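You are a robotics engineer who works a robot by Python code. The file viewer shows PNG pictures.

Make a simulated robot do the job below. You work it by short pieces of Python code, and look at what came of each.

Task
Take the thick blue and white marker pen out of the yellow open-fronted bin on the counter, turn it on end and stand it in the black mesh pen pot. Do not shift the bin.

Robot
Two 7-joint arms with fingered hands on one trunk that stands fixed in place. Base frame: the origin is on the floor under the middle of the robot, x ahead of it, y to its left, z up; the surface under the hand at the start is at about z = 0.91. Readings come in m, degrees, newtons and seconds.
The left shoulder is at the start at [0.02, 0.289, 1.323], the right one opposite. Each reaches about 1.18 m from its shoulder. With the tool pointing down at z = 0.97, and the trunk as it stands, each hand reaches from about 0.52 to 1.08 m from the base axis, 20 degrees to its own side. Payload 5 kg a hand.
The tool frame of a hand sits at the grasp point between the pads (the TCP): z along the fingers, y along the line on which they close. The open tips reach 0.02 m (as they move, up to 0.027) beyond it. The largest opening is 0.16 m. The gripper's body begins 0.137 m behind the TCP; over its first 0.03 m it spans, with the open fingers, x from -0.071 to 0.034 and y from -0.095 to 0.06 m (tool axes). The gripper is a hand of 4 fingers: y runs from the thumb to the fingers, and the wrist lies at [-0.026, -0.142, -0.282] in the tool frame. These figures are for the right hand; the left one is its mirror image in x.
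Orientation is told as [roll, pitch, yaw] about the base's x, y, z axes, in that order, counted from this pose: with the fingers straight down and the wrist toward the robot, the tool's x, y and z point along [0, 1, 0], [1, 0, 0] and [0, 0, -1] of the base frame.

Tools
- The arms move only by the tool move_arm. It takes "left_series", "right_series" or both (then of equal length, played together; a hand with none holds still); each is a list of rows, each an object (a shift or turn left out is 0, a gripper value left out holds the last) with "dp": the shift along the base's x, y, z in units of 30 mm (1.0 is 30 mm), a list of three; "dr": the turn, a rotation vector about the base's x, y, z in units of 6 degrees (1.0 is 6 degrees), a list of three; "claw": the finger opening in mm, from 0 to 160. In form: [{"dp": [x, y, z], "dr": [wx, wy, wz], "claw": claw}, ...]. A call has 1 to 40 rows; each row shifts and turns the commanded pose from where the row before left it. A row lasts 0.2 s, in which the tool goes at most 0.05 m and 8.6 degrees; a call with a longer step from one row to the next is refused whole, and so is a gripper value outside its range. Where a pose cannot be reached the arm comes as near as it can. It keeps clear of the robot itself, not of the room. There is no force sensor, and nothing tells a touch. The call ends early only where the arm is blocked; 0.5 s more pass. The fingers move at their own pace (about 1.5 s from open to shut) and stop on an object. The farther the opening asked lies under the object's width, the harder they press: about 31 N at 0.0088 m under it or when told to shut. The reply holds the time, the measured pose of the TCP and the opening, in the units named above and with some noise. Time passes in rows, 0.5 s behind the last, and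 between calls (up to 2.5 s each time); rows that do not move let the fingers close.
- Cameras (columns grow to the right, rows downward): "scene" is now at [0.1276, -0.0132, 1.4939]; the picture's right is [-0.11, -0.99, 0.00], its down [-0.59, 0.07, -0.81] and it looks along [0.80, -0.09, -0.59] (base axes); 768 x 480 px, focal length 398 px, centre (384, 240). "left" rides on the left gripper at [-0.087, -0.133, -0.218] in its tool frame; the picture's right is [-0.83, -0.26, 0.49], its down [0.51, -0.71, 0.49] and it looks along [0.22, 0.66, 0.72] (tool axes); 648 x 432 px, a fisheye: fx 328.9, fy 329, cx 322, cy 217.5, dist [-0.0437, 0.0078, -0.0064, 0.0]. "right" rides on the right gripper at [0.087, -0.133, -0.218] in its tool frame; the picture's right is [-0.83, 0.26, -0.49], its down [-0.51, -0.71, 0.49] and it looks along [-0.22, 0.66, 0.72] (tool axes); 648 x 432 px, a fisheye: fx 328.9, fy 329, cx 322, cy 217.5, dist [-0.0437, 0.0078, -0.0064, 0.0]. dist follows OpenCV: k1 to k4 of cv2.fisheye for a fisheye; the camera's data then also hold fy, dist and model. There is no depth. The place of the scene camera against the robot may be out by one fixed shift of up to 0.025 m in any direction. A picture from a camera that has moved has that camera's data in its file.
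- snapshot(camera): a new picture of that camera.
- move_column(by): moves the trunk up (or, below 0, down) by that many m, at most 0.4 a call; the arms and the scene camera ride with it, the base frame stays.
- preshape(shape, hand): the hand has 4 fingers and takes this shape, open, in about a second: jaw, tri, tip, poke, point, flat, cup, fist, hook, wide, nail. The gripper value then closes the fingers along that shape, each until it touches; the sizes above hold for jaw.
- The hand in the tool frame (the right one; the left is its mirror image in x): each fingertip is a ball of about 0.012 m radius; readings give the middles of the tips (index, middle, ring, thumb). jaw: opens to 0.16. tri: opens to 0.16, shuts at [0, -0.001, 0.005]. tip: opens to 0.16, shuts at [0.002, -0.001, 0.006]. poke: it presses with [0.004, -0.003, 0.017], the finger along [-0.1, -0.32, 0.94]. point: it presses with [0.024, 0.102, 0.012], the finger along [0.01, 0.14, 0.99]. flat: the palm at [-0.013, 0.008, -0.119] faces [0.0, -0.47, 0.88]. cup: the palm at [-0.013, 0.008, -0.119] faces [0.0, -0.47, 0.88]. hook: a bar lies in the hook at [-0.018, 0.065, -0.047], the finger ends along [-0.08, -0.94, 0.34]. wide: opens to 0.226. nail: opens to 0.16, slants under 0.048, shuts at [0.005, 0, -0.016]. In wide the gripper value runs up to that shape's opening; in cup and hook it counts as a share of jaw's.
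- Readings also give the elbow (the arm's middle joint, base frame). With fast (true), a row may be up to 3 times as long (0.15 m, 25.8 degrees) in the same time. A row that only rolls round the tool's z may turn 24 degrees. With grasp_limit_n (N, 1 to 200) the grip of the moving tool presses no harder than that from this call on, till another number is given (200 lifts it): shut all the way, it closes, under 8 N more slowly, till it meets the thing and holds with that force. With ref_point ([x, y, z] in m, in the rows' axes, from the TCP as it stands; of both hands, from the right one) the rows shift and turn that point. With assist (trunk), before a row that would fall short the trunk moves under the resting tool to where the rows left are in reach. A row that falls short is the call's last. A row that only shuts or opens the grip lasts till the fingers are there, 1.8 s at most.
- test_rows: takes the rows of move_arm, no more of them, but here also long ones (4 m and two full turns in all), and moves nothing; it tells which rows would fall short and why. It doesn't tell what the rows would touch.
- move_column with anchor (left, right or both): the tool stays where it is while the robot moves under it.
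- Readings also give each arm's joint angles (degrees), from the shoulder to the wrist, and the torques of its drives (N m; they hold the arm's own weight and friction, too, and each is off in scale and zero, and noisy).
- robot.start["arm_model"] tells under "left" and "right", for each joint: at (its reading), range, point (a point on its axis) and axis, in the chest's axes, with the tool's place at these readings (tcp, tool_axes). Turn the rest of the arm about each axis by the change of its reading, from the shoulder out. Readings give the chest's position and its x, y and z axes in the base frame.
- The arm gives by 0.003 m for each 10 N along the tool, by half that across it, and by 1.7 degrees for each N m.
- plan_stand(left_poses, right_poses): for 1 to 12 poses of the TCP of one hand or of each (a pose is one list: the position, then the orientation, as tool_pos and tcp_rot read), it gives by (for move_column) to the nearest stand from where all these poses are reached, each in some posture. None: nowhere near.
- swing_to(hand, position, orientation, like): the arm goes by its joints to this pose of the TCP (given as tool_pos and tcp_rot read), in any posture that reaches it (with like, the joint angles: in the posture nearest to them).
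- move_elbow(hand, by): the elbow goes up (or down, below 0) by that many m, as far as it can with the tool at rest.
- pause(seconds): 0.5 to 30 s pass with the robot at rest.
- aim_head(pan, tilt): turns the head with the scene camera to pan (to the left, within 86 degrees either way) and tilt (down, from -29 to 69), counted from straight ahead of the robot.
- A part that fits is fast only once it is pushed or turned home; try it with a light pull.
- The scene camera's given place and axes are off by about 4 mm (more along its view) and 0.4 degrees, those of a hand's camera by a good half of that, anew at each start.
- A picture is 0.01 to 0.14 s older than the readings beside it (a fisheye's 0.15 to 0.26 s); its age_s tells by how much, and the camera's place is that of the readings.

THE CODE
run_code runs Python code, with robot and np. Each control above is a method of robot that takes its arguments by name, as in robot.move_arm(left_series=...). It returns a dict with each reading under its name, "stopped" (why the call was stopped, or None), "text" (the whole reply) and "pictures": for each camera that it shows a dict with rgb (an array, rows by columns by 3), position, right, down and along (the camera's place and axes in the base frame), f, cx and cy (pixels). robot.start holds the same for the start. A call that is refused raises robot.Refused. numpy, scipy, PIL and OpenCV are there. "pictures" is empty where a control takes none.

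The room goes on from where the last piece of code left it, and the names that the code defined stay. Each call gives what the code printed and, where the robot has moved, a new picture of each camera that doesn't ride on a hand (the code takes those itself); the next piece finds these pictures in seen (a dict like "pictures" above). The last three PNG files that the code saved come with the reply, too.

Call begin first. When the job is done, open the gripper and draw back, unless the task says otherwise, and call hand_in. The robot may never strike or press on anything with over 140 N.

Request:
begin()

```text
The code runs in /workdir/runs/start0.
time: 0.0
left_tool_pos: [0.6913, 0.1057, 1.2741]
left_tcp_rot: [-0.1, -0.1, -0.1]
left_grip_width: 0.1594
left_shape: jaw
left_fingertips: [[-0.0116, 0.0906, 0.0053], [0.0186, 0.0926, 0.0061], [0.0473, 0.0923, -0.0003], [-0.0006, -0.0937, 0.0036]]
left_joint angles: [147.3, 21.5, 46.0, 103.0, 103.5, 51.7, -110.6]
left_joint torques: [25.48, 1.97, 24.91, -25.19, -2.47, -1.7, -0.05]
left_elbow: [0.2676, 0.4298, 1.6668]
right_tool_pos: [0.5108, -0.4678, 1.2086]
right_tcp_rot: [-0.1, 0.0, 0.1]
right_grip_width: 0.1596
right_shape: jaw
right_fingertips: [[0.0121, 0.0909, 0.0061], [-0.0193, 0.0916, 0.0059], [-0.0478, 0.0933, 0.0003], [0.001, -0.0931, 0.0028]]
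right_joint angles: [164.6, -10.9, -41.4, 129.4, -101.9, 38.7, 83.8]
right_joint torques: [35.26, -8.02, -9.27, -13.33, 1.9, 0.75, 0.14]
right_elbow: [0.1595, -0.2276, 1.7443]
trunk travel left (down, up): [-0.325, 0.365]
chest position: [0.0079, -0.0015, 1.3222]
chest axes: [[1.0, 0.0, -0.0062], [0.0, 1.0, 0.0007], [0.0062, -0.0007, 1.0]]
head pan, tilt: [-6.4, 35.8]
at 0 s; pictures: scene
```

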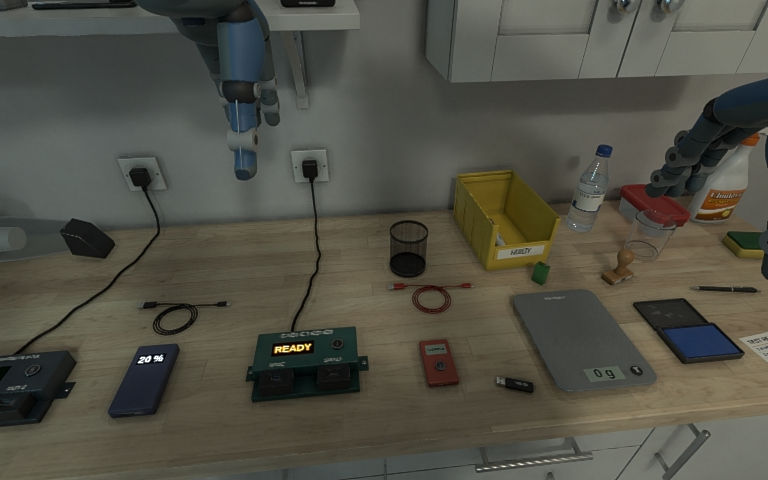

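```python
from PIL import Image
import cv2, json
s=robot.start
for k,v in s.items():
    if k not in('pictures','text'): print(k,v)
for k,p in s['pictures'].items():
    print(k,{a:b for a,b in p.items() if a!='rgb'})
def crop(p,x0,y0,x1,y1,sc,name):
    im=Image.fromarray(np.asarray(p['rgb']).astype(np.uint8)).crop((x0,y0,x1,y1))
    im.resize((int((x1-x0)*sc),int((y1-y0)*sc)),Image.BICUBIC).save(name)
crop(s['pictures']['scene'],370,140,610,320,4,'a.png')
r=robot.snapshot(camera='right'); print(r.keys()); 
Image.fromarray(r['pictures']['right']['rgb']).save('r.png')
l=robot.snapshot(camera='left')
Image.fromarray(l['pictures']['left']['rgb']).save('l.png')
print({a:b for a,b in r['pictures']['right'].items() if a!='rgb'})
```

```text
stopped None
time 0.0
left_tool_pos [0.6913, 0.1057, 1.2741]
left_tcp_rot [-0.1, -0.1, -0.1]
left_grip_width 0.1594
left_shape jaw
left_fingertips [[-0.0116, 0.0906, 0.0053], [0.0186, 0.0926, 0.0061], [0.0473, 0.0923, -0.0003], [-0.0006, -0.0937, 0.0036]]
left_joint angles [147.3, 21.5, 46.0, 103.0, 103.5, 51.7, -110.6]
left_joint torques [25.48, 1.97, 24.91, -25.19, -2.47, -1.7, -0.05]
left_elbow [0.2676, 0.4298, 1.6668]
right_tool_pos [0.5108, -0.4678, 1.2086]
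right_tcp_rot [-0.1, 0.0, 0.1]
right_grip_width 0.1596
right_shape jaw
right_fingertips [[0.0121, 0.0909, 0.0061], [-0.0193, 0.0916, 0.0059], [-0.0478, 0.0933, 0.0003], [0.001, -0.0931, 0.0028]]
right_joint angles [164.6, -10.9, -41.4, 129.4, -101.9, 38.7, 83.8]
right_joint torques [35.26, -8.02, -9.27, -13.33, 1.9, 0.75, 0.14]
right_elbow [0.1595, -0.2276, 1.7443]
trunk travel left (down, up) [-0.325, 0.365]
chest position [0.0079, -0.0015, 1.3222]
chest axes [[1.0, 0.0, -0.0062], [0.0, 1.0, 0.0007], [0.0062, -0.0007, 1.0]]
head pan, tilt [-6.4, 35.8]
arm_model {'left': {'at': [147.32, 21.54, 46.01, 102.99, 103.49, 51.71, -110.6], 'range': [[-66.0, 170.0], [-23.0, 147.0], [-147.0, 147.0], [2.0, 144.0], [-164.0, 164.0], [-115.0, 115.0], [-172.0, 172.0]], 'point': [[0.0117, 0.2092, 0.0008], [0.0117, 0.2901, 0.0008], [0.0785, 0.3394, 0.1062], [0.2594, 0.4313, 0.3471], [0.3608, 0.3414, 0.3301], [0.5286, 0.1351, 0.2401], [0.5622, 0.1351, 0.1966]], 'axis': [[0.0, -1.0, 0.0007], [-0.845, 0.0004, 0.5347], [-0.4974, -0.3677, -0.7858], [0.4717, 0.6455, -0.6006], [-0.5976, 0.7349, 0.3205], [0.7405, 0.3527, 0.5721], [-0.6116, 0.0007, 0.7912]], 'slides': [False, False, False, False, False, False, False], 'tcp': [0.6745, 0.1084, -0.04], 'tool_axes': [[-0.0003, 1.0, -0.0012], [0.9999, 0.0003, 0.0123], [0.0123, -0.0012, -0.9999]]}, 'right': {'at': [164.57, -10.9, -41.42, 129.37, -101.91, 38.75, 83.8], 'range': [[-66.0, 170.0], [-23.0, 147.0], [-147.0, 147.0], [2.0, 144.0], [-164.0, 164.0], [-115.0, 115.0], [-172.0, 172.0]], 'point': [[0.0117, -0.2073, 0.0012], [0.0117, -0.2881, 0.0012], [0.046, -0.2626, 0.1284], [0.1522, -0.2257, 0.4226], [0.2315, -0.3172, 0.3594], [0.3502, -0.492, 0.1746], [0.3838, -0.492, 0.1311]], 'axis': [[0.0, -1.0, 0.0007], [0.9656, -0.0002, -0.2601], [0.2554, 0.1898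, 0.948], [0.602, 0.7361, -0.3096], [0.4229, -0.6227, -0.6583], [0.787, -0.1077, 0.6074], [0.6109, -0.0006, -0.7917]], 'slides': [False, False, False, False, False, False, False], 'tcp': [0.4959, -0.4657, -0.1057], 'tool_axes': [[0.0001, 1.0, -0.0007], [0.9999, -0.0001, 0.0115], [0.0115, -0.0007, -0.9999]]}}
scene {'position': array([ 0.1276, -0.0132,  1.4939]), 'right': array([-0.1117, -0.9937,  0.    ]), 'down': array([-0.5868,  0.066 , -0.807 ]), 'along': array([ 0.802 , -0.0901, -0.5905]), 'f': 398.1, 'cx': 384.0, 'cy': 240.0, 'age_s': 0.091}
right {'position': array([ 0.3775, -0.3796,  1.4262]), 'right': array([ 0.2573, -0.8356,  0.4854]), 'down': array([-0.7101, -0.5042, -0.4913]), 'along': array([ 0.6553, -0.2183, -0.7232]), 'f': 328.9, 'cx': 322.0, 'cy': 217.5, 'fy': 329.0, 'dist': array([-0.0437,  0.0078, -0.0064,  0.    ]), 'model': 'fisheye', 'age_s': 0.211}
left {'position': array([0.5564, 0.0207, 1.4913]), 'right': array([-0.2581, -0.8342, -0.4873]), 'down': array([-0.7098,  0.5059, -0.4902]), 'along': array([ 0.6555,  0.2193, -0.7227]), 'f': 328.9, 'cx': 322.0, 'cy': 217.5, 'fy': 329.0, 'dist': array([-0.0437,  0.0078, -0.0064,  0.    ]), 'model': 'fisheye', 'age_s': 0.207}
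dict_keys(['stopped', 'text', 'taken', 'pictures'])
{'position': array([ 0.3775, -0.3796,  1.4262]), 'right': array([ 0.2573, -0.8356,  0.4854]), 'down': array([-0.7101, -0.5042, -0.4913]), 'along': array([ 0.6553, -0.2183, -0.7232]), 'f': 328.9, 'cx': 322.0, 'cy': 217.5, 'fy': 329.0, 'dist': array([-0.0437,  0.0078, -0.0064,  0.    ]), 'model': 'fisheye', 'age_s': 0.211}
at 0 s; pictures: a.png, r.png, l.png
```

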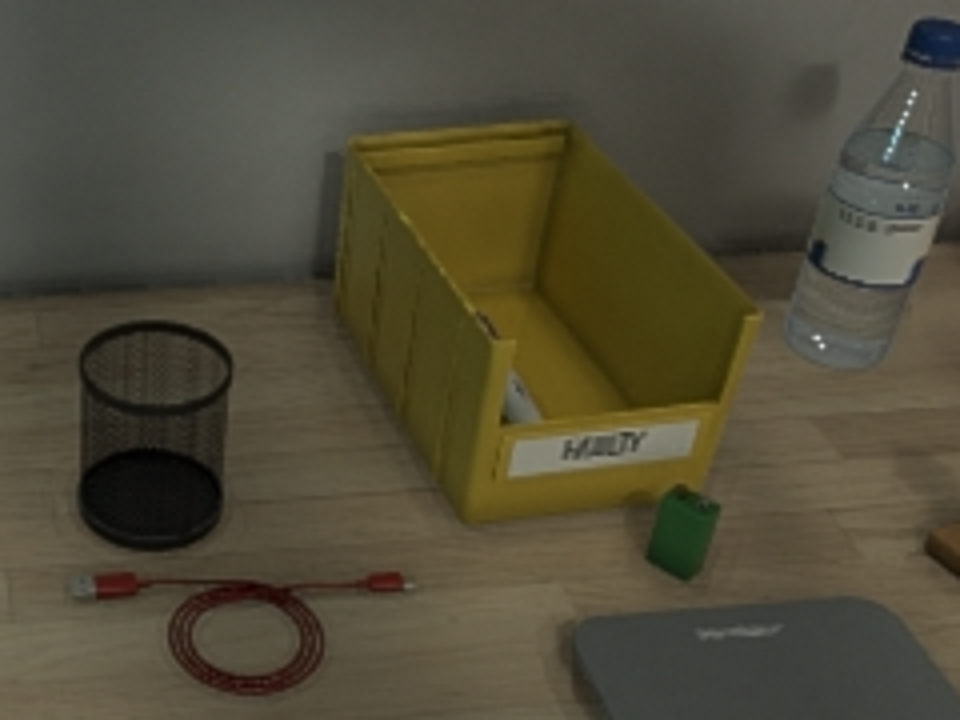

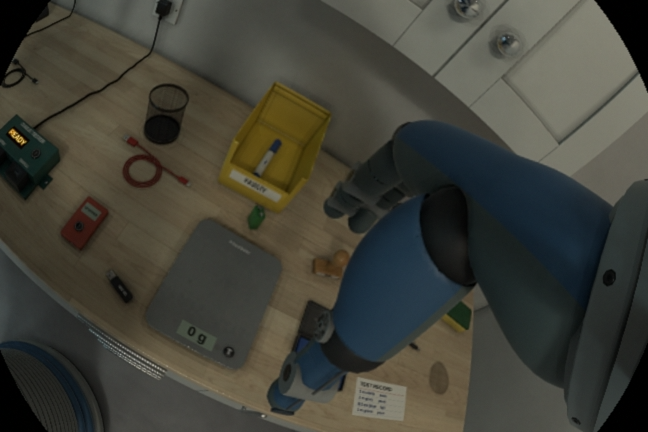

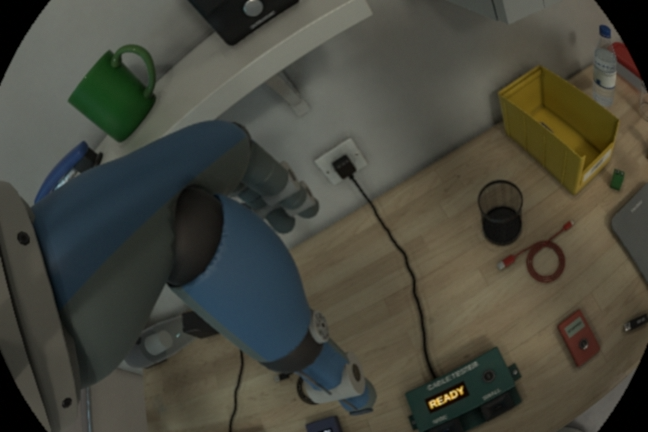

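```python
from scipy.spatial.transform import Rotation as Rot
def ray(p,u,v):
    if p.get('model')=='fisheye':
        x=(u-p['cx'])/p['f']; y=(v-p['cy'])/p['fy']
        td=np.hypot(x,y); t=td; k=p['dist']
        for i in range(20):
            t=td/(1+k[0]*t**2+k[1]*t**4+k[2]*t**6+k[3]*t**8)
        s_=np.sin(t)/max(td,1e-9)
        d=x*s_*p['right']+y*s_*p['down']+np.cos(t)*p['along']
    else:
        d=(u-p['cx'])/p['f']*p['right']+(v-p['cy'])/p['f']*p['down']+p['along']
    return np.array(p['position']),d/np.linalg.norm(d)
def proj(p,P):
    d=np.array(P)-p['position']; x,y,z=d@p['right'],d@p['down'],d@p['along']
    if p.get('model')=='fisheye':
        r=np.hypot(x,y); t=np.arctan2(r,z); k=p['dist']
        td=t*(1+k[0]*t**2+k[1]*t**4+k[2]*t**6+k[3]*t**8)
        return np.array([p['cx']+p['f']*td*x/max(r,1e-9),p['cy']+p['fy']*td*y/max(r,1e-9)])
    return np.array([p['cx']+p['f']*x/z,p['cy']+p['f']*y/z])
def onz(p,u,v,z):
    o,d=ray(p,u,v); return o+d*(z-o[2])/d[2]
def tri(obs):
    A=np.zeros((3,3));b=np.zeros(3)
    rs=[ray(*o) for o in obs]
    for o,d in rs:
        M=np.eye(3)-np.outer(d,d);A+=M;b+=M@o
    P=np.linalg.solve(A,b)
    return P,[round(float(np.linalg.norm(np.cross(P-o,d))),4) for o,d in rs]
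def zoom(p,x0,y0,x1,y1,sc,name,gain=1.3,step=10,pts=None):
    from PIL import ImageDraw
    a=np.clip(np.asarray(p['rgb']).astype(float)*gain,0,255).astype(np.uint8)
    im=Image.fromarray(a).crop((x0,y0,x1,y1)).resize((int((x1-x0)*sc),int((y1-y0)*sc)),Image.BICUBIC)
    d=ImageDraw.Draw(im)
    for x in range((x0//step+1)*step,x1,step):
        X=(x-x0+.5)*sc; d.line([(X,0),(X,8)],fill=(255,0,0)); d.text((X-9,9),str(x),fill=(255,60,60))
    for y in range((y0//step+1)*step,y1,step):
        Y=(y-y0+.5)*sc; d.line([(0,Y),(8,Y)],fill=(255,0,0)); d.text((10,Y-5),str(y),fill=(255,60,60))
    if pts is not None:
        for P in pts:
            u,v=proj(p,P); X=(u-x0+.5)*sc;Y=(v-y0+.5)*sc
            d.ellipse([X-2,Y-2,X+2,Y+2],fill=(255,0,255))
    im.save(name)
S0=s['pictures']['scene'];R0=r['pictures']['right'];L0=l['pictures']['left']
zoom(R0,130,65,350,235,5,'a.png')
zoom(L0,460,45,648,255,5,'b.png')
zoom(S0,370,155,590,305,5,'c.png')
```

```text
at 0 s; pictures: a.png, b.png, c.png
```

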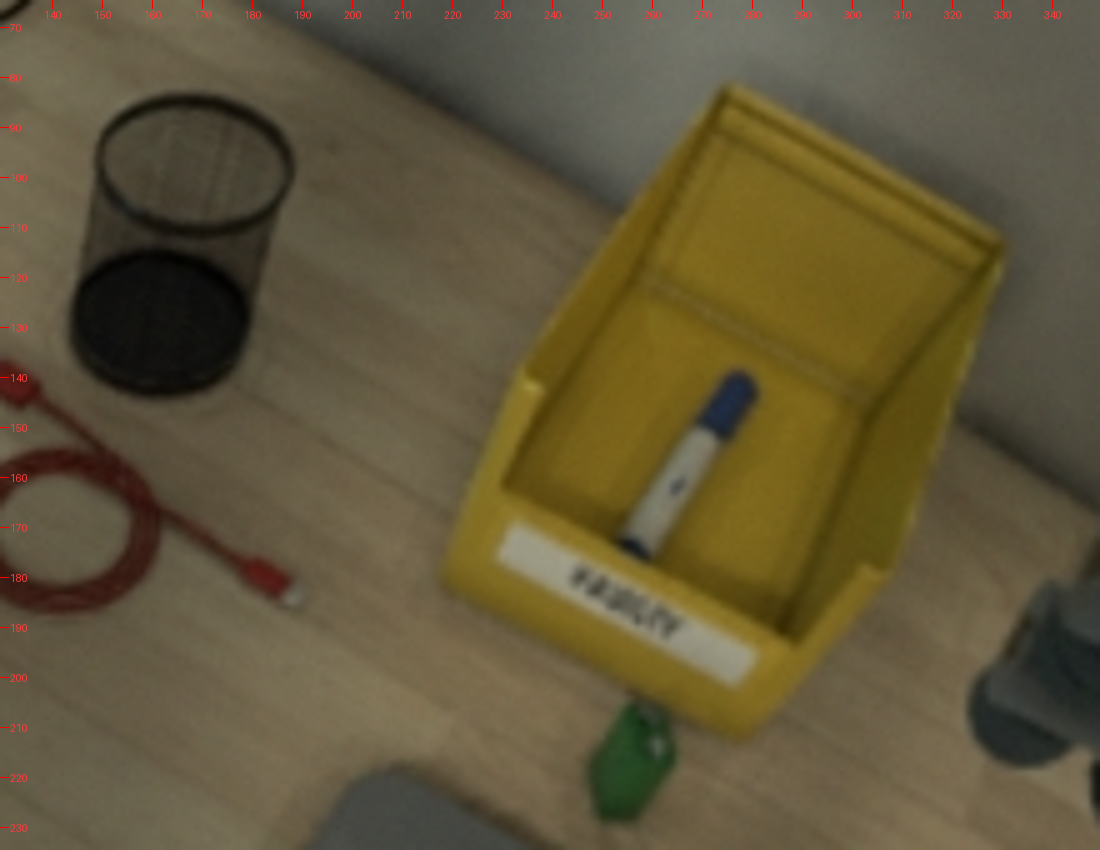

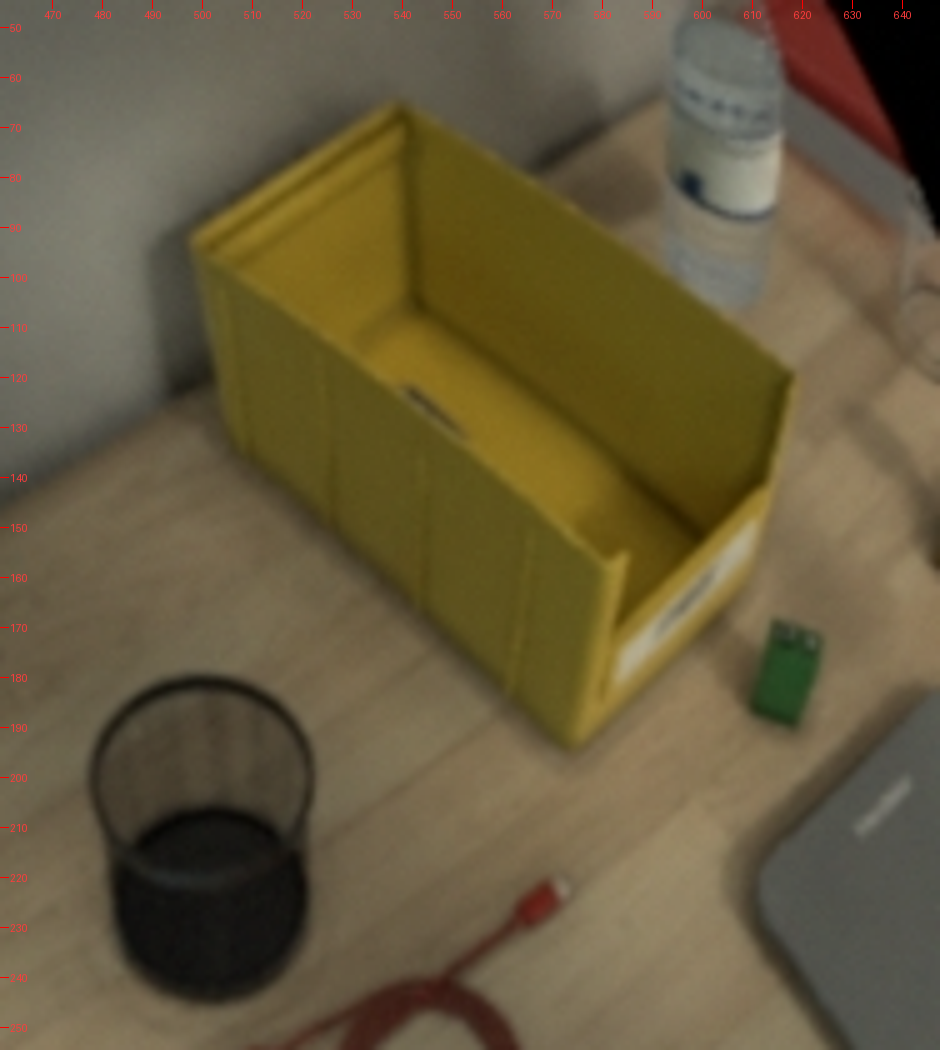

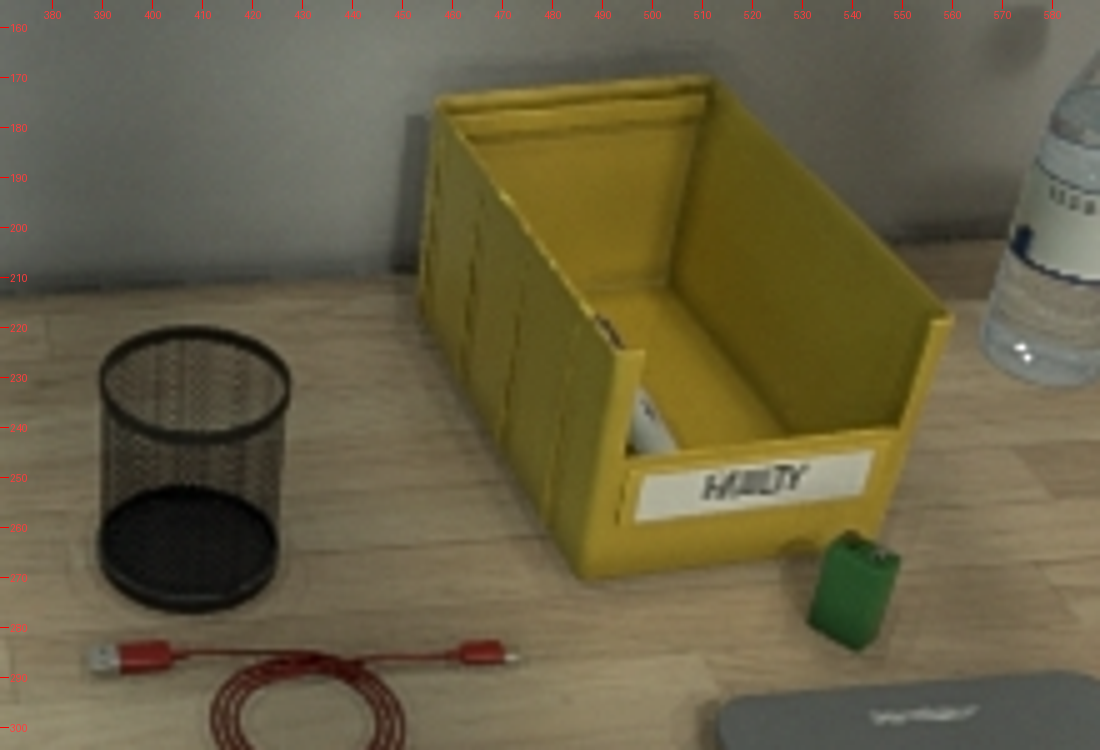

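```python
np.set_printoptions(precision=4,suppress=True)
def R_(x,y): return (R0,130+x/5-.5,65+y/5-.5)
def L_(x,y): return (L0,460+x/5-.5,45+y/5-.5)
def S_(x,y): return (S0,370+x/5-.5,155+y/5-.5)
pts={'top back left':(R_(728,85),L_(192,240),S_(436,98)),
'top back right':(R_(1006,243),L_(402,102),S_(712,75)),
'top front left':(R_(523,378),L_(606,565),S_(611,352)),
'top front right':(R_(890,572),L_(796,375),S_(952,316)),
'bot front left':(R_(443,580),L_(574,750),S_(583,578)),
'lip right':(R_(795,645),L_(765,490),S_(898,428)),
'lip left':(R_(503,488),L_(615,630),S_(627,459)),
'floor back right':(R_(864,405),L_(418,305),S_(668,285)),
'pot top':(R_(196,165),L_(203,782),S_(195,384)),
'pot bot':(R_(160,326),L_(210,905),S_(189,550)),
'usb tip':(R_(295,598),L_(565,889),S_(515,659)),
}
for k,v in pts.items(): print(k,tri(v),tri(v[:2]))
for z in (.92,.925): print(onz(*R_(745,378),z),onz(*R_(635,550),z))
print('cupboard',tri([(S0,450,82),(L0,508,24)]))
print('wall',onz(S0,300,219,.91),onz(S0,560,203,.91), onz(L0,400,185,.91))
```

```text
top back left (array([ 1.0105, -0.2906,  1.035 ]), [0.0031, 0.0042, 0.0061]) (array([ 1.0139, -0.288 ,  1.0328]), [0.0015, 0.0015])
top back right (array([ 1.0183, -0.4365,  1.0361]), [0.0036, 0.0042, 0.007]) (array([ 1.0212, -0.4337,  1.0345]), [0.0013, 0.0013])
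top front left (array([ 0.7816, -0.3065,  1.0334]), [0.002, 0.0025, 0.004]) (array([ 0.783 , -0.3046,  1.0325]), [0.0007, 0.0007])
top front right (array([ 0.7905, -0.4532,  1.0356]), [0.0044, 0.0043, 0.0081]) (array([ 0.7929, -0.4493,  1.0351]), [0.0007, 0.0007])
bot front left (array([ 0.7815, -0.3109,  0.9138]), [0.0038, 0.0034, 0.0067]) (array([ 0.783 , -0.3076,  0.9152]), [0.0007, 0.0007])
lip right (array([ 0.7888, -0.442 ,  0.9793]), [0.0046, 0.0049, 0.009]) (array([ 0.7915, -0.4378,  0.9784]), [0.0001, 0.0001])
lip left (array([ 0.779 , -0.3196,  0.9832]), [0.0046, 0.0048, 0.0065]) (array([ 0.78  , -0.3164,  0.9861]), [0.0031, 0.0031])
floor back right (array([ 1.0068, -0.4281,  0.92  ]), [0.0055, 0.0058, 0.0094]) (array([ 1.0094, -0.4238,  0.9203]), [0.0028, 0.0028])
pot top (array([ 0.8196, -0.1394,  1.0043]), [0.0015, 0.0033, 0.0045]) (array([ 0.8215, -0.1369,  1.0028]), [0.0004, 0.0004])
pot bot (array([ 0.8207, -0.1395,  0.912 ]), [0.0023, 0.0035, 0.0054]) (array([ 0.8226, -0.1366,  0.9111]), [0.0005, 0.0005])
usb tip (array([ 0.7378, -0.2669,  0.9109]), [0.0045, 0.0033, 0.0073]) (array([ 0.7392, -0.2634,  0.9137]), [0.0006, 0.0006])
[ 0.9756 -0.3665  0.92  ] [ 0.8445 -0.3668  0.92  ]
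[ 0.9697 -0.3666  0.925 ] [ 0.8399 -0.3669  0.925 ]
cupboard (array([ 0.8339, -0.2065,  1.3035]), [0.0033, 0.0033])
wall [1.0404 0.1105 0.91  ] [ 1.0419 -0.6198  0.91  ] [ 1.0445 -0.0049  0.91  ]
at 0 s; pictures: none, as the robot has not moved
```

```python
RZ=np.array([[0,1,0],[1,0,0],[0,0,-1.]]).T
def toR(e): return Rot.from_euler('xyz',e,degrees=True).as_matrix()@RZ
def toE(R): return Rot.from_matrix(R@RZ.T).as_euler('xyz',degrees=True)
st=dict(s)
def upd(o):
    global st
    if 'right_tool_pos' in o: st=o
    return o
def pose(h='right'): return np.array(st[h+'_tool_pos']),toR(st[h+'_tcp_rot'])
def rows(p0,R0_,p1,R1,claw=None,v=0.03,w=6,n=None):
    dp=np.array(p1)-p0; dr=Rot.from_matrix(R1@R0_.T).as_rotvec(degrees=True)
    n=n or max(1,int(np.ceil(max(np.linalg.norm(dp)/v,np.linalg.norm(dr)/w))))
    o=[]
    for i in range(n):
        d={'dp':(dp/n/0.03).tolist(),'dr':(dr/n/6).tolist()}
        if claw is not None: d['claw']=claw
        o.append(d)
    return o
def show(h='right'):
    print('t',st['time'],'stop',st['stopped'],h,st[h+'_tool_pos'],st[h+'_tcp_rot'],'w',st[h+'_grip_width'],'q',st[h+'_joint angles'],'elbow',st[h+'_elbow'])
def go(p,R=None,claw=None,h='right',v=0.03,w=6,test=False,**k):
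    p0,R0_=pose(h)
    rs=rows(p0,R0_,p,R0_ if R is None else R,claw,v,w)
    if test: print(robot.test_rows(**{h+'_series':rs})['text']); return
    o=upd(robot.move_arm(**{h+'_series':rs},**k)); show(h); return o
def snap(c): return robot.snapshot(camera=c)['pictures'][c]
def fk(h,q):
    m=s['arm_model'][h]; T=np.eye(4); P=[]
    for i in range(7):
        a=np.array(m['axis'][i]);a/=np.linalg.norm(a);p=np.array(m['point'][i])
        P.append((T@np.r_[p,1])[:3])
        Ri=Rot.from_rotvec(a*np.radians(q[i]-m['at'][i])).as_matrix()
        Ti=np.eye(4);Ti[:3,:3]=Ri;Ti[:3,3]=p-Ri@p;T=T@Ti
    P.append((T@np.r_[m['tcp'],1])[:3])
    C=np.array(st['chest axes']).T;c=np.array(st['chest position'])
    return np.array(P)@C.T+c, C@T[:3,:3]@np.array(m['tool_axes']).T
print(fk('right',s['right_joint angles']))
def Rg(t,yaw=90):
    return Rot.from_euler('y',-t,degrees=True).as_matrix()@toR([0,0,yaw])
p0,Ra=pose()
for t in (0,20,35):
    rs=rows(p0,Ra,[0.6,-0.367,1.15],Rg(t),n=2)+rows(np.array([0.6,-0.367,1.15]),Rg(t),[0.87,-0.367,0.93],Rg(t),n=2)
    print(t,toE(Rg(t)),robot.test_rows(right_series=rs))
print('bottle',tri([(S0,604,148),(L0,605,29)]),onz(S0,580,225,.91))
```

```text
(array([[ 0.0196, -0.2088,  1.3232],
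       [ 0.0196, -0.2896,  1.3231],
       [ 0.0546, -0.2642,  1.4501],
       [ 0.1625, -0.2275,  1.7438],
       [ 0.2414, -0.3189,  1.68  ],
       [ 0.359 , -0.4935,  1.4943],
       [ 0.3924, -0.4935,  1.4506],
       [ 0.503 , -0.4671,  1.2131]]), array([[ 0.0006,  1.    ,  0.0054],
       [ 1.    , -0.0006, -0.0002],
       [-0.0002,  0.0054, -1.    ]]))
0 [ 0.  0. 90.] {'stopped': None, 'text': 'right hand would fall short: row 4 (row 4: the arm is stretched; short by 0.055 m and 0.0 degrees; no clear posture reaches the last pose from here; it does with the tool turned by [0.0, -30.0, 0.0] degrees about the base axes; with assist the robot looks for a place from which the rows are in reach)\nright fingertips at the last pose, as now bent (base frame): [[0.858, -0.275, 0.927], [0.888, -0.274, 0.926], [0.917, -0.273, 0.932], [0.869, -0.459, 0.929]]', 'right hand would fall short': 'row 4 (row 4: the arm is stretched; short by 0.055 m and 0.0 degrees; no clear posture reaches the last pose from here; it does with the tool turned by [0.0, -30.0, 0.0] degrees about the base axes; with assist the robot looks for a place from which the rows are in reach)', 'right fingertips at the last pose, as now bent (base frame)': [[0.858, -0.275, 0.927], [0.888, -0.274, 0.926], [0.917, -0.273, 0.932], [0.869, -0.459, 0.929]], 'pictures': {}}
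20 [-20.   0.  90.] {'stopped': None, 'text': 'every row is in reach\nright fingertips at the last pose, as now bent (base frame): [[0.86, -0.275, 0.924], [0.889, -0.274, 0.933], [0.914, -0.273, 0.948], [0.87, -0.459, 0.929]]', 'every row is in reach': '', 'right fingertips at the last pose, as now bent (base frame)': [[0.86, -0.275, 0.924], [0.889, -0.274, 0.933], [0.914, -0.273, 0.948], [0.87, -0.459, 0.929]], 'pictures': {}}
35 [-35.   0.  90.] {'stopped': None, 'text': 'every row is in reach\nright fingertips at the last pose, as now bent (base frame): [[0.863, -0.275, 0.922], [0.888, -0.274, 0.938], [0.908, -0.273, 0.96], [0.87, -0.459, 0.929]]', 'every row is in reach': '', 'right fingertips at the last pose, as now bent (base frame)': [[0.863, -0.275, 0.922], [0.888, -0.274, 0.938], [0.908, -0.273, 0.96], [0.87, -0.459, 0.929]], 'pictures': {}}
bottle (array([ 0.9438, -0.6214,  1.1142]), [0.0036, 0.0036]) [ 0.9294 -0.6198  0.91  ]
at 0 s; pictures: scene
```

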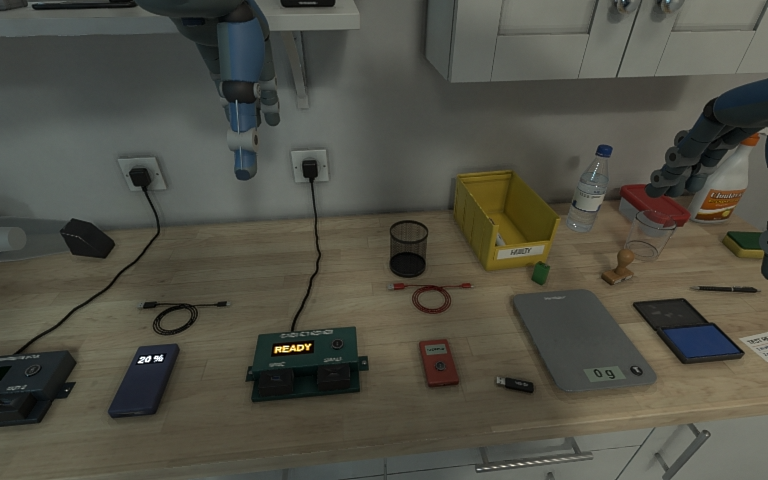

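```python
go([0.60,-0.30,1.15],Rg(20),claw=50)
upd(robot.pause(seconds=1)); print(st['right_fingertips'],st['right_grip_width'])
Image.fromarray(snap('right')['rgb']).save('r.png')
Image.fromarray(snap('left')['rgb']).save('l.png')
```

```text
t 4.5 stop None right [0.6002, -0.2984, 1.1514] [-19.9, -0.4, 90.0] w 0.0496 q [153.8, 0.4, -20.7, 113.3, -116.0, 58.7, 20.8] elbow [0.2478, -0.3023, 1.7093]
[[0.01, 0.0371, 0.0065], [-0.0189, 0.0369, 0.0058], [-0.0475, 0.0379, -0.0001], [0.0003, -0.0379, 0.0048]] 0.0496
at 6 s; pictures: scene, r.png, l.png
```

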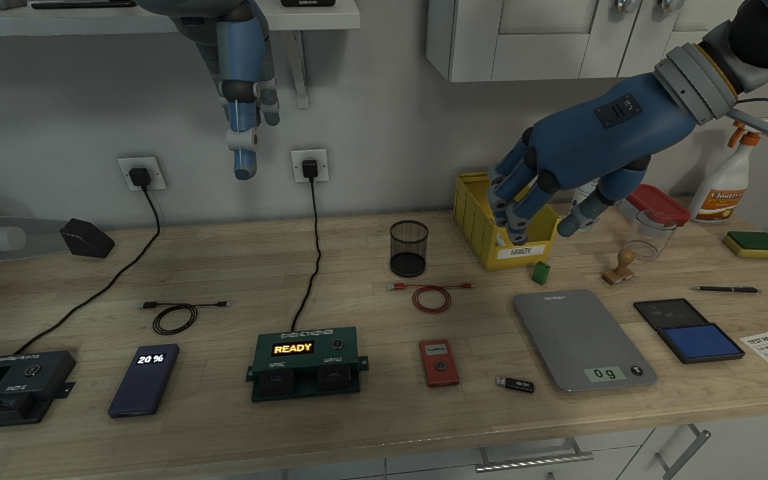

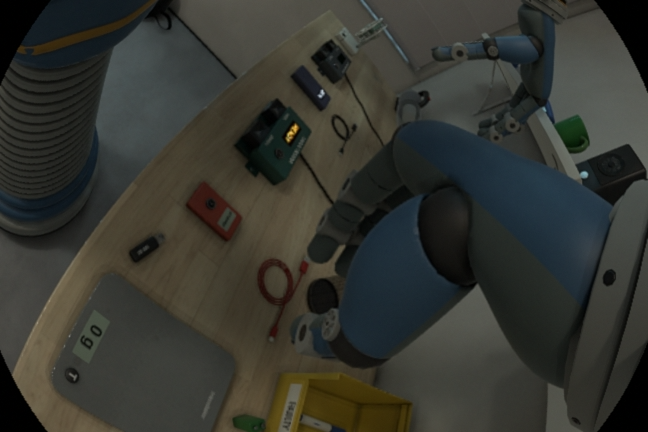

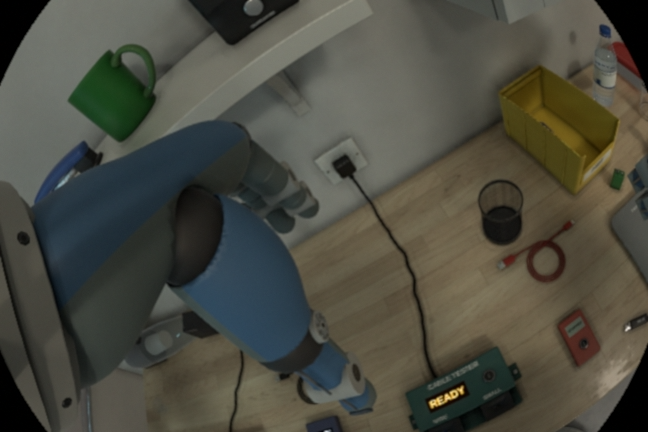

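```python
cam=S0['position'];C=np.array([0.53,-0.19,1.27]);d=C-cam;d/=np.linalg.norm(d)
x=-d;y=np.cross([0,0,1],d);y/=np.linalg.norm(y);z=np.cross(x,y)
Rv=np.array([x,y,z]).T;pv=C+0.07*z
print(toE(Rv),pv,pv+Rv@[-.026,-.142,-.282])
go(pv,Rv,test=True)
go(pv,Rv,claw=40)
upd(robot.pause(seconds=0.5))
from PIL import ImageDraw
def profile(p,name,x=0.0,h='right'):
    P0,R=pose(h); ys=np.arange(-0.16,0.12,0.00035); zs=np.arange(-0.24,0.04,0.00035)
    Y,Z=np.meshgrid(ys,zs); W=P0+x*R[:,0]+Y[...,None]*R[:,1]+Z[...,None]*R[:,2]-p['position']
    u=p['cx']+p['f']*(W@p['right'])/(W@p['along']); v=p['cy']+p['f']*(W@p['down'])/(W@p['along'])
    a=cv2.remap(np.clip(p['rgb']*1.5,0,255).astype(np.uint8),u.astype(np.float32),v.astype(np.float32),cv2.INTER_CUBIC)
    im=Image.fromarray(a);dr=ImageDraw.Draw(im)
    for yy in np.arange(-0.16,0.12,0.02):
        X=(yy+0.16)/0.00035;dr.line([(X,0),(X,800)],fill=(255,0,0) if abs(yy)<1e-6 else (200,200,200));dr.text((X+2,2),'%d'%round(yy*1000),fill=(255,255,0))
    for zz in np.arange(-0.24,0.04,0.02):
        X=(zz+0.24)/0.00035;dr.line([(0,X),(800,X)],fill=(255,0,0) if abs(zz)<1e-6 else (200,200,200));dr.text((2,X+2),'%d'%round(zz*1000),fill=(255,255,0))
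    for t in st[h+'_fingertips']:
        X=(t[1]+0.16)/0.00035;Yy=(t[2]+0.24)/0.00035;r_=0.012/0.00035;dr.ellipse([X-r_,Yy-r_,X+r_,Yy+r_],outline=(255,0,255))
    im.save(name)
PJ=snap('scene');profile(PJ,'a.png');print(st['right_fingertips'])
for sh,nm in(('tri','b.png'),('tip','c.png')):
    upd(robot.preshape(shape=sh,hand='right'));print(st['right_grip_width'],st['right_fingertips'])
    upd(robot.move_arm(right_series=[{'claw':40}]));print(sh,st['right_grip_width'],st['right_fingertips'])
    profile(snap('scene'),nm)
```

```text
[26.9948  0.     66.2811] [ 0.5009 -0.1772  1.2076] [ 0.5822 -0.368   1.4471]
every row is in reach
right fingertips at the last pose, as now bent (base frame): [[0.504, -0.138, 1.207], [0.528, -0.149, 1.194], [0.555, -0.159, 1.186], [0.483, -0.211, 1.204]]
t 8.2 stop None right [0.5026, -0.1756, 1.2081] [26.8, 0.3, 66.5] w 0.0415 q [149.8, -11.7, -20.6, 106.0, -119.8, 83.0, 78.6] elbow [0.2654, -0.2085, 1.6886]
[[0.0112, 0.0321, 0.0066], [-0.019, 0.0317, 0.006], [-0.0481, 0.0328, -0.0003], [0.0001, -0.0334, 0.0048]]
0.1515 [[0.0144, 0.0842, 0.0078], [-0.0154, 0.0897, 0.0073], [-0.0448, -0.0122, -0.0834], [0.0012, -0.0912, 0.0039]]
tri 0.0399 [[0.0154, 0.032, 0.0062], [-0.0152, 0.0317, 0.0062], [-0.0452, -0.0113, -0.0875], [-0.0003, -0.0345, 0.0048]]
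0.1487 [[0.0016, 0.0886, 0.0064], [-0.0151, -0.0055, -0.0712], [-0.0452, -0.0113, -0.0875], [0.0005, -0.092, 0.0031]]
tip 0.0389 [[0.0014, 0.0311, 0.0072], [-0.015, -0.006, -0.0741], [-0.0451, -0.0105, -0.0866], [0.0001, -0.0341, 0.0053]]
at 16 s; pictures: scene, a.png, b.png, c.png
```

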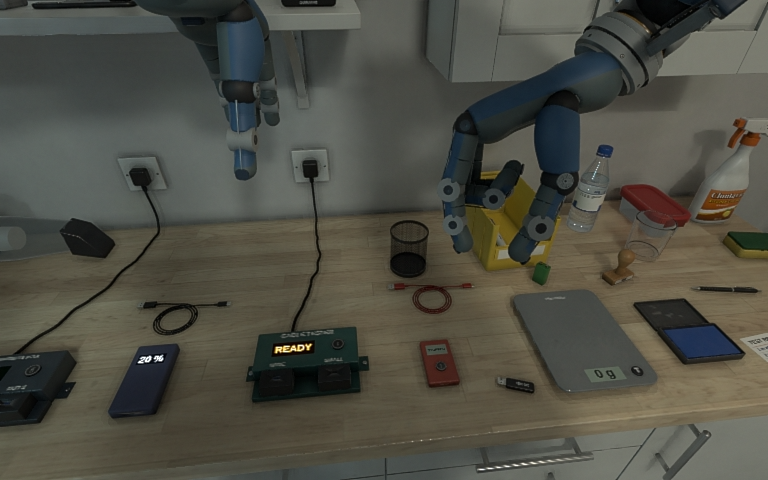

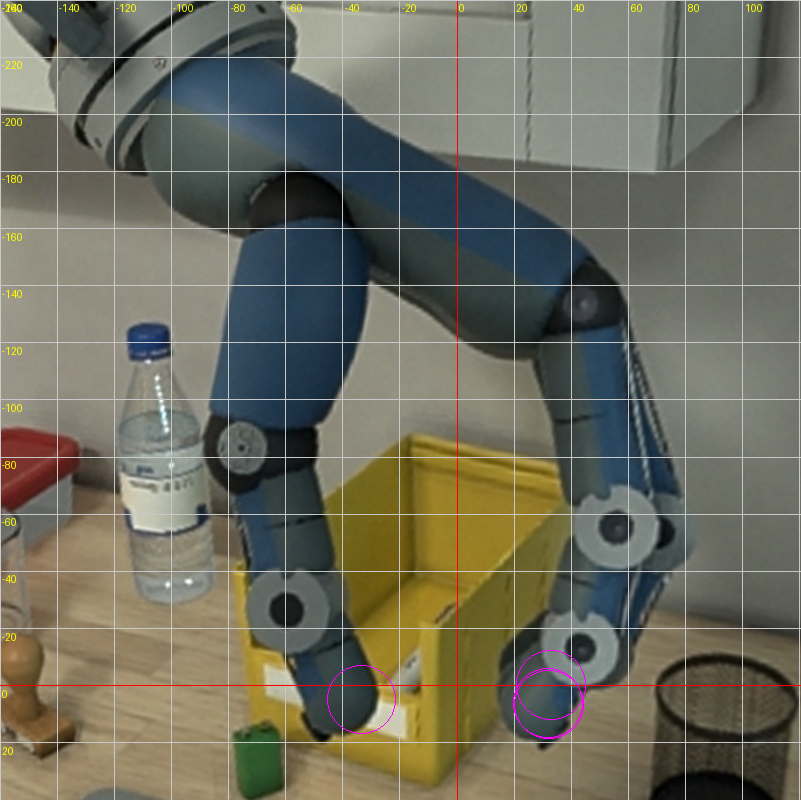

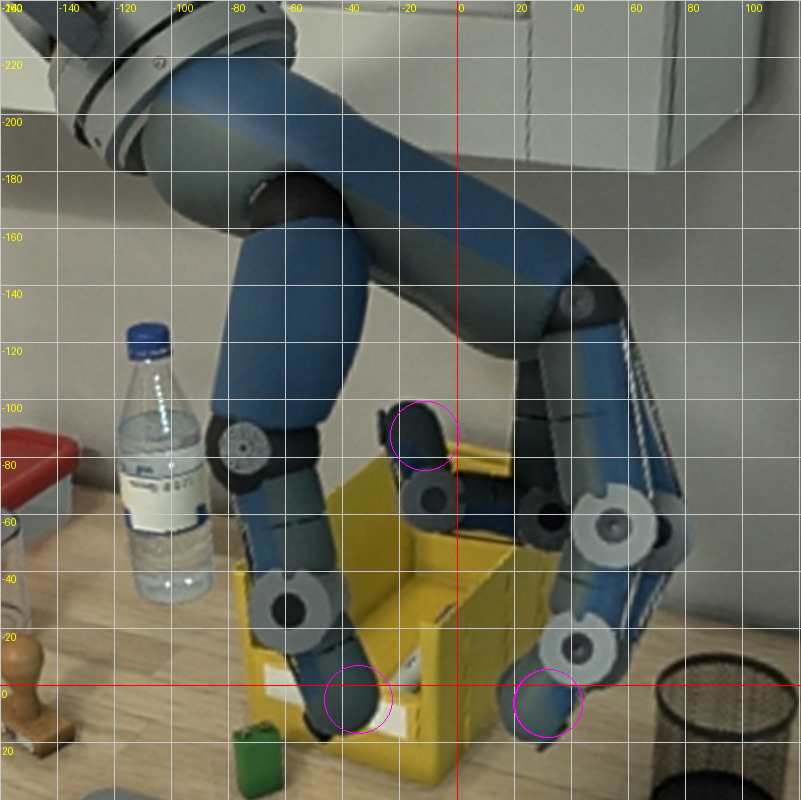

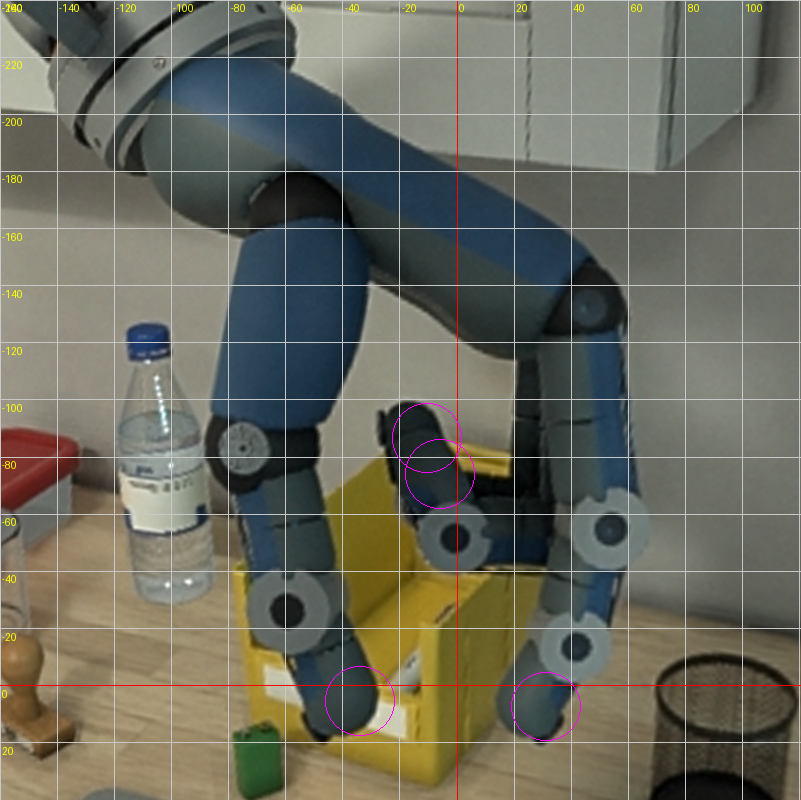

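```python
def profile2(p,name,Rp,h='right',rng=(-0.11,0.11),zr=(-0.17,0.04),res=0.00035):
    P0,R=pose(h); ys=np.arange(*rng,res); zs=np.arange(*zr,res)
    Y,Z=np.meshgrid(ys,zs); W=P0+Y[...,None]*Rp[:,1]+Z[...,None]*Rp[:,2]-p['position']
    u=p['cx']+p['f']*(W@p['right'])/(W@p['along']); v=p['cy']+p['f']*(W@p['down'])/(W@p['along'])
    a=cv2.remap(np.clip(p['rgb']*1.5,0,255).astype(np.uint8),u.astype(np.float32),v.astype(np.float32),cv2.INTER_CUBIC)
    im=Image.fromarray(a);dr=ImageDraw.Draw(im)
    for yy in np.arange(-0.1,0.11,0.02):
        X=(yy-rng[0])/res;dr.line([(X,0),(X,800)],fill=(255,0,0) if abs(yy)<1e-6 else (170,170,170));dr.text((X+2,2),'%d'%round(yy*1000),fill=(255,255,0))
    for zz in np.arange(-0.16,0.04,0.02):
        X=(zz-zr[0])/res;dr.line([(0,X),(800,X)],fill=(255,0,0) if abs(zz)<1e-6 else (170,170,170));dr.text((2,X+2),'%d'%round(zz*1000),fill=(255,255,0))
    for t in st[h+'_fingertips']:
        W=P0+R@t;o=p['position'];k=((P0-o)@Rp[:,0])/((W-o)@Rp[:,0]);W=o+k*(W-o)-P0
        X=(W@Rp[:,1]-rng[0])/res;Yy=(W@Rp[:,2]-zr[0])/res;r_=0.012*k/res;dr.ellipse([X-r_,Yy-r_,X+r_,Yy+r_],outline=(255,0,255))
    im.save(name); return im
views=[(snap('scene'),pose(),st['right_fingertips'])]
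for a,nm in((45,'a.png'),(90,'b.png'),(125,'c.png')):
    Rn=Rot.from_rotvec(Rv[:,2]*np.radians(a)).as_matrix()@Rv
    go(pv,Rn,w=8); upd(robot.pause(seconds=0.5))
    p=snap('scene');views.append((p,pose(),st['right_fingertips']));profile2(p,nm,Rv)
```

```text
t 17.8 stop None right [0.5007, -0.177, 1.2074] [19.9, 18.8, 24.7] w 0.0404 q [163.5, -15.5, -14.0, 117.6, -124.8, 55.5, 121.1] elbow [0.1734, -0.1796, 1.7278]
t 19.8 stop None right [0.499, -0.179, 1.2087] [4.6, 26.7, -14.8] w 0.0404 q [169.4, -23.6, -7.8, 118.2, -143.8, 47.3, 172.3] elbow [0.1273, -0.1129, 1.7206]
t 20.9 stop None right [0.4991, -0.1808, 1.2071] [4.6, 26.5, -14.5] w 0.0404 q [169.5, -23.5, -7.8, 118.3, -143.8, 47.2, 171.9] elbow [0.1303, -0.1154, 1.7218]
at 21 s; pictures: scene, a.png, b.png, c.png
```

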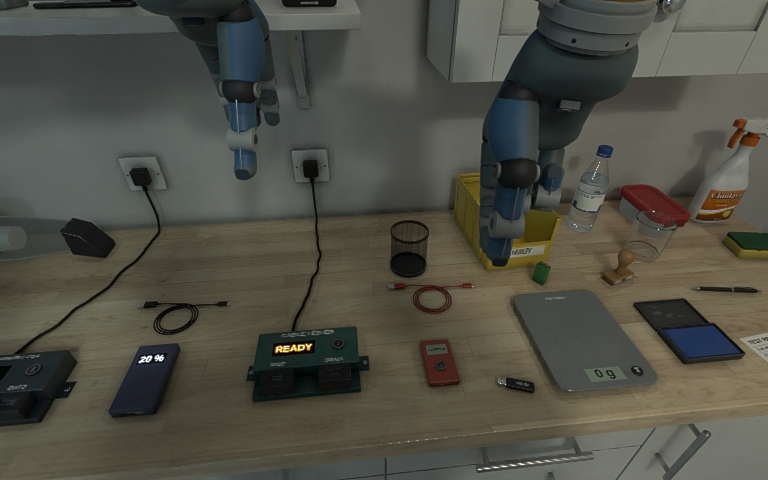

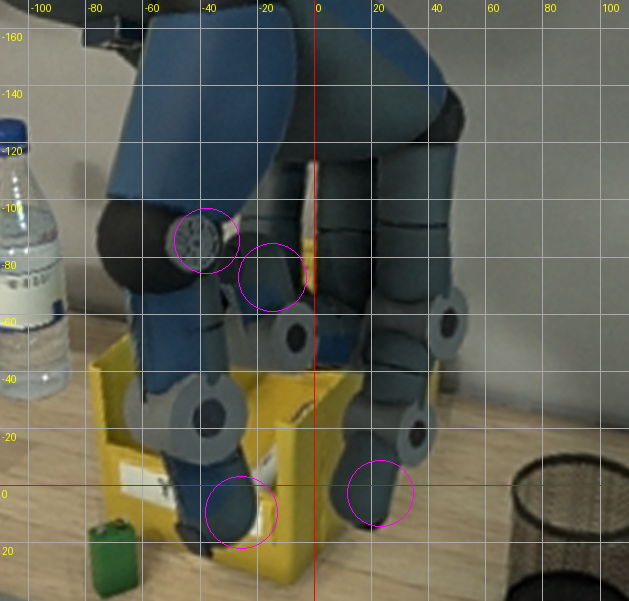

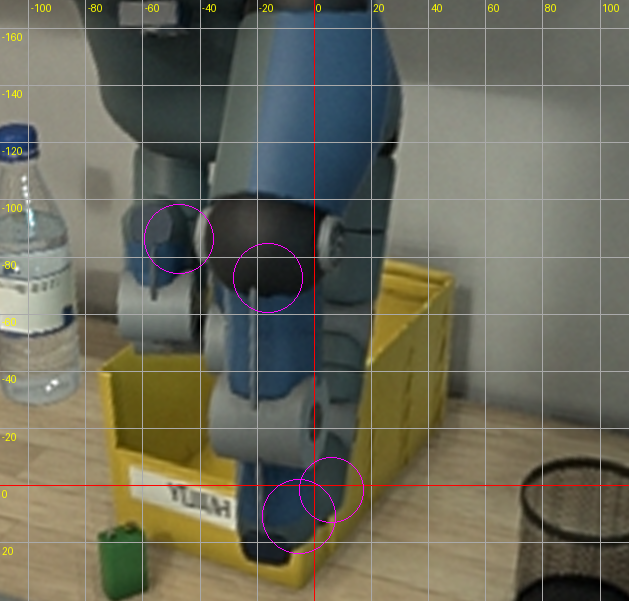

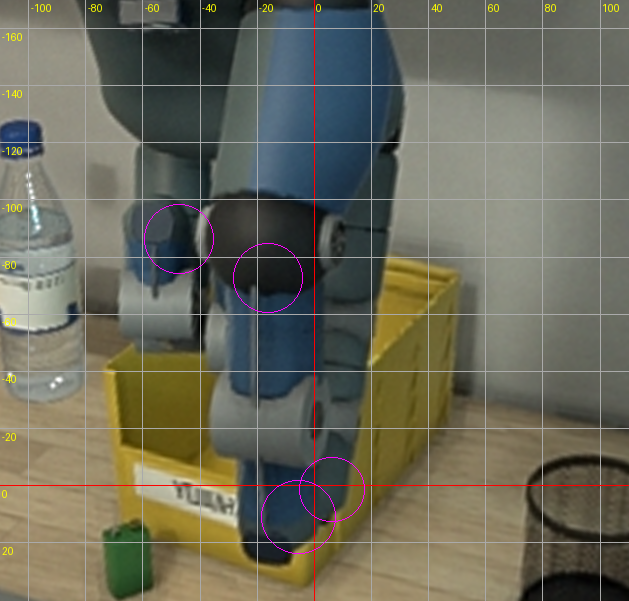

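```python
print('knobs',tri([(S0,625,3),(R0,467,7)]),tri([(S0,671,3),(R0,507,45)]))
print('door split',tri([(S0,617,77),(R0,436,77)]))
go([0.62,-0.37,1.15],toR([0,0,35]),w=8)
go([0.76,-0.37,1.10],toR([0,0,35]))
upd(robot.pause(seconds=0.5))
A1=snap('right');A1pose=pose()
Image.fromarray(A1['rgb']).save('a.png')
go([0.78,-0.47,1.10],toR([0,0,0]))
upd(robot.pause(seconds=0.5))
A2=snap('right')
Image.fromarray(A2['rgb']).save('b.png')
```

```text
knobs (array([ 0.796 , -0.4633,  1.4223]), [0.0038, 0.0038]) (array([ 0.781 , -0.5282,  1.4223]), [0.0046, 0.0046])
door split (array([ 0.8032, -0.4966,  1.3131]), [0.0009, 0.0009])
t 23.5 stop None right [0.6215, -0.3736, 1.1479] [0.4, 0.0, 34.8] w 0.0404 q [159.6, 18.2, -12.1, 112.7, -137.9, 26.7, 89.4] elbow [0.1998, -0.4378, 1.7084]
t 25.8 stop None right [0.7607, -0.3663, 1.0999] [0.1, 0.2, 34.8] w 0.0404 q [140.6, 14.4, -7.9, 90.1, -134.7, 32.0, 93.0] elbow [0.3212, -0.4077, 1.6349]
t 28.8 stop None right [0.7774, -0.4711, 1.1021] [-0.1, 0.3, 0.1] w 0.0404 q [140.9, 8.7, -17.9, 92.9, -125.4, 18.7, 113.9] elbow [0.3242, -0.365, 1.6454]
at 29 s; pictures: scene, a.png, b.png
```

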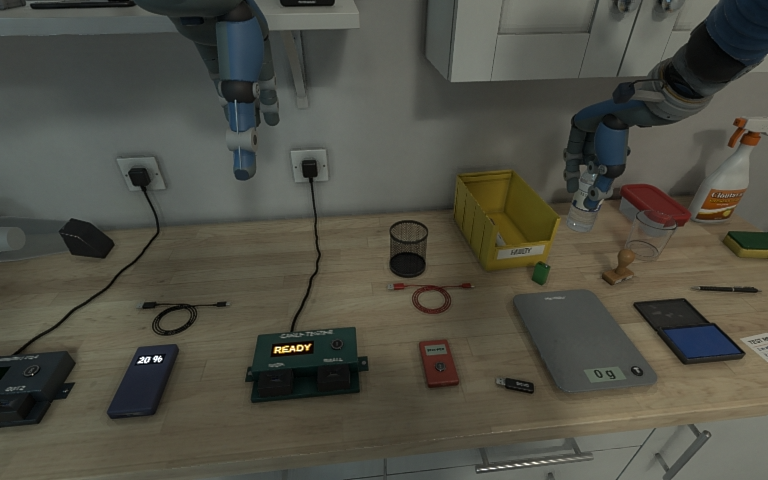

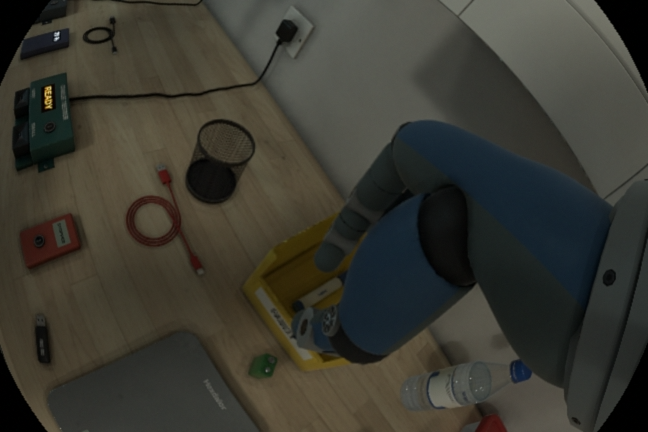

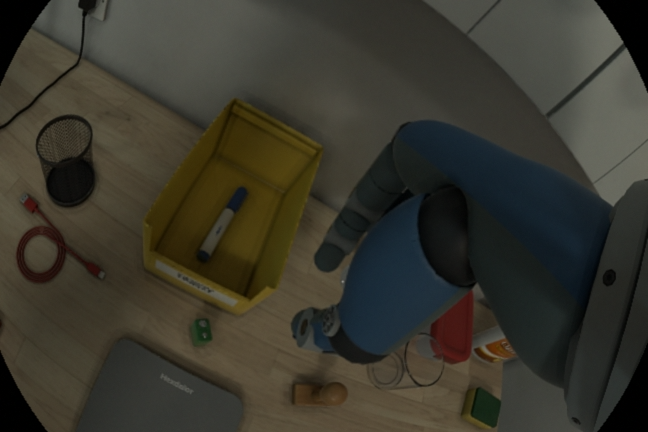

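```python
zoom(A2,130,90,340,325,4.5,'a.png',gain=1.8)
zoom(A1,170,100,380,385,3.6,'b.png',gain=1.8)
zoom(A2,400,0,648,200,4,'c.png',gain=1.8)
```

```text
at 29 s; pictures: a.png, b.png, c.png
```

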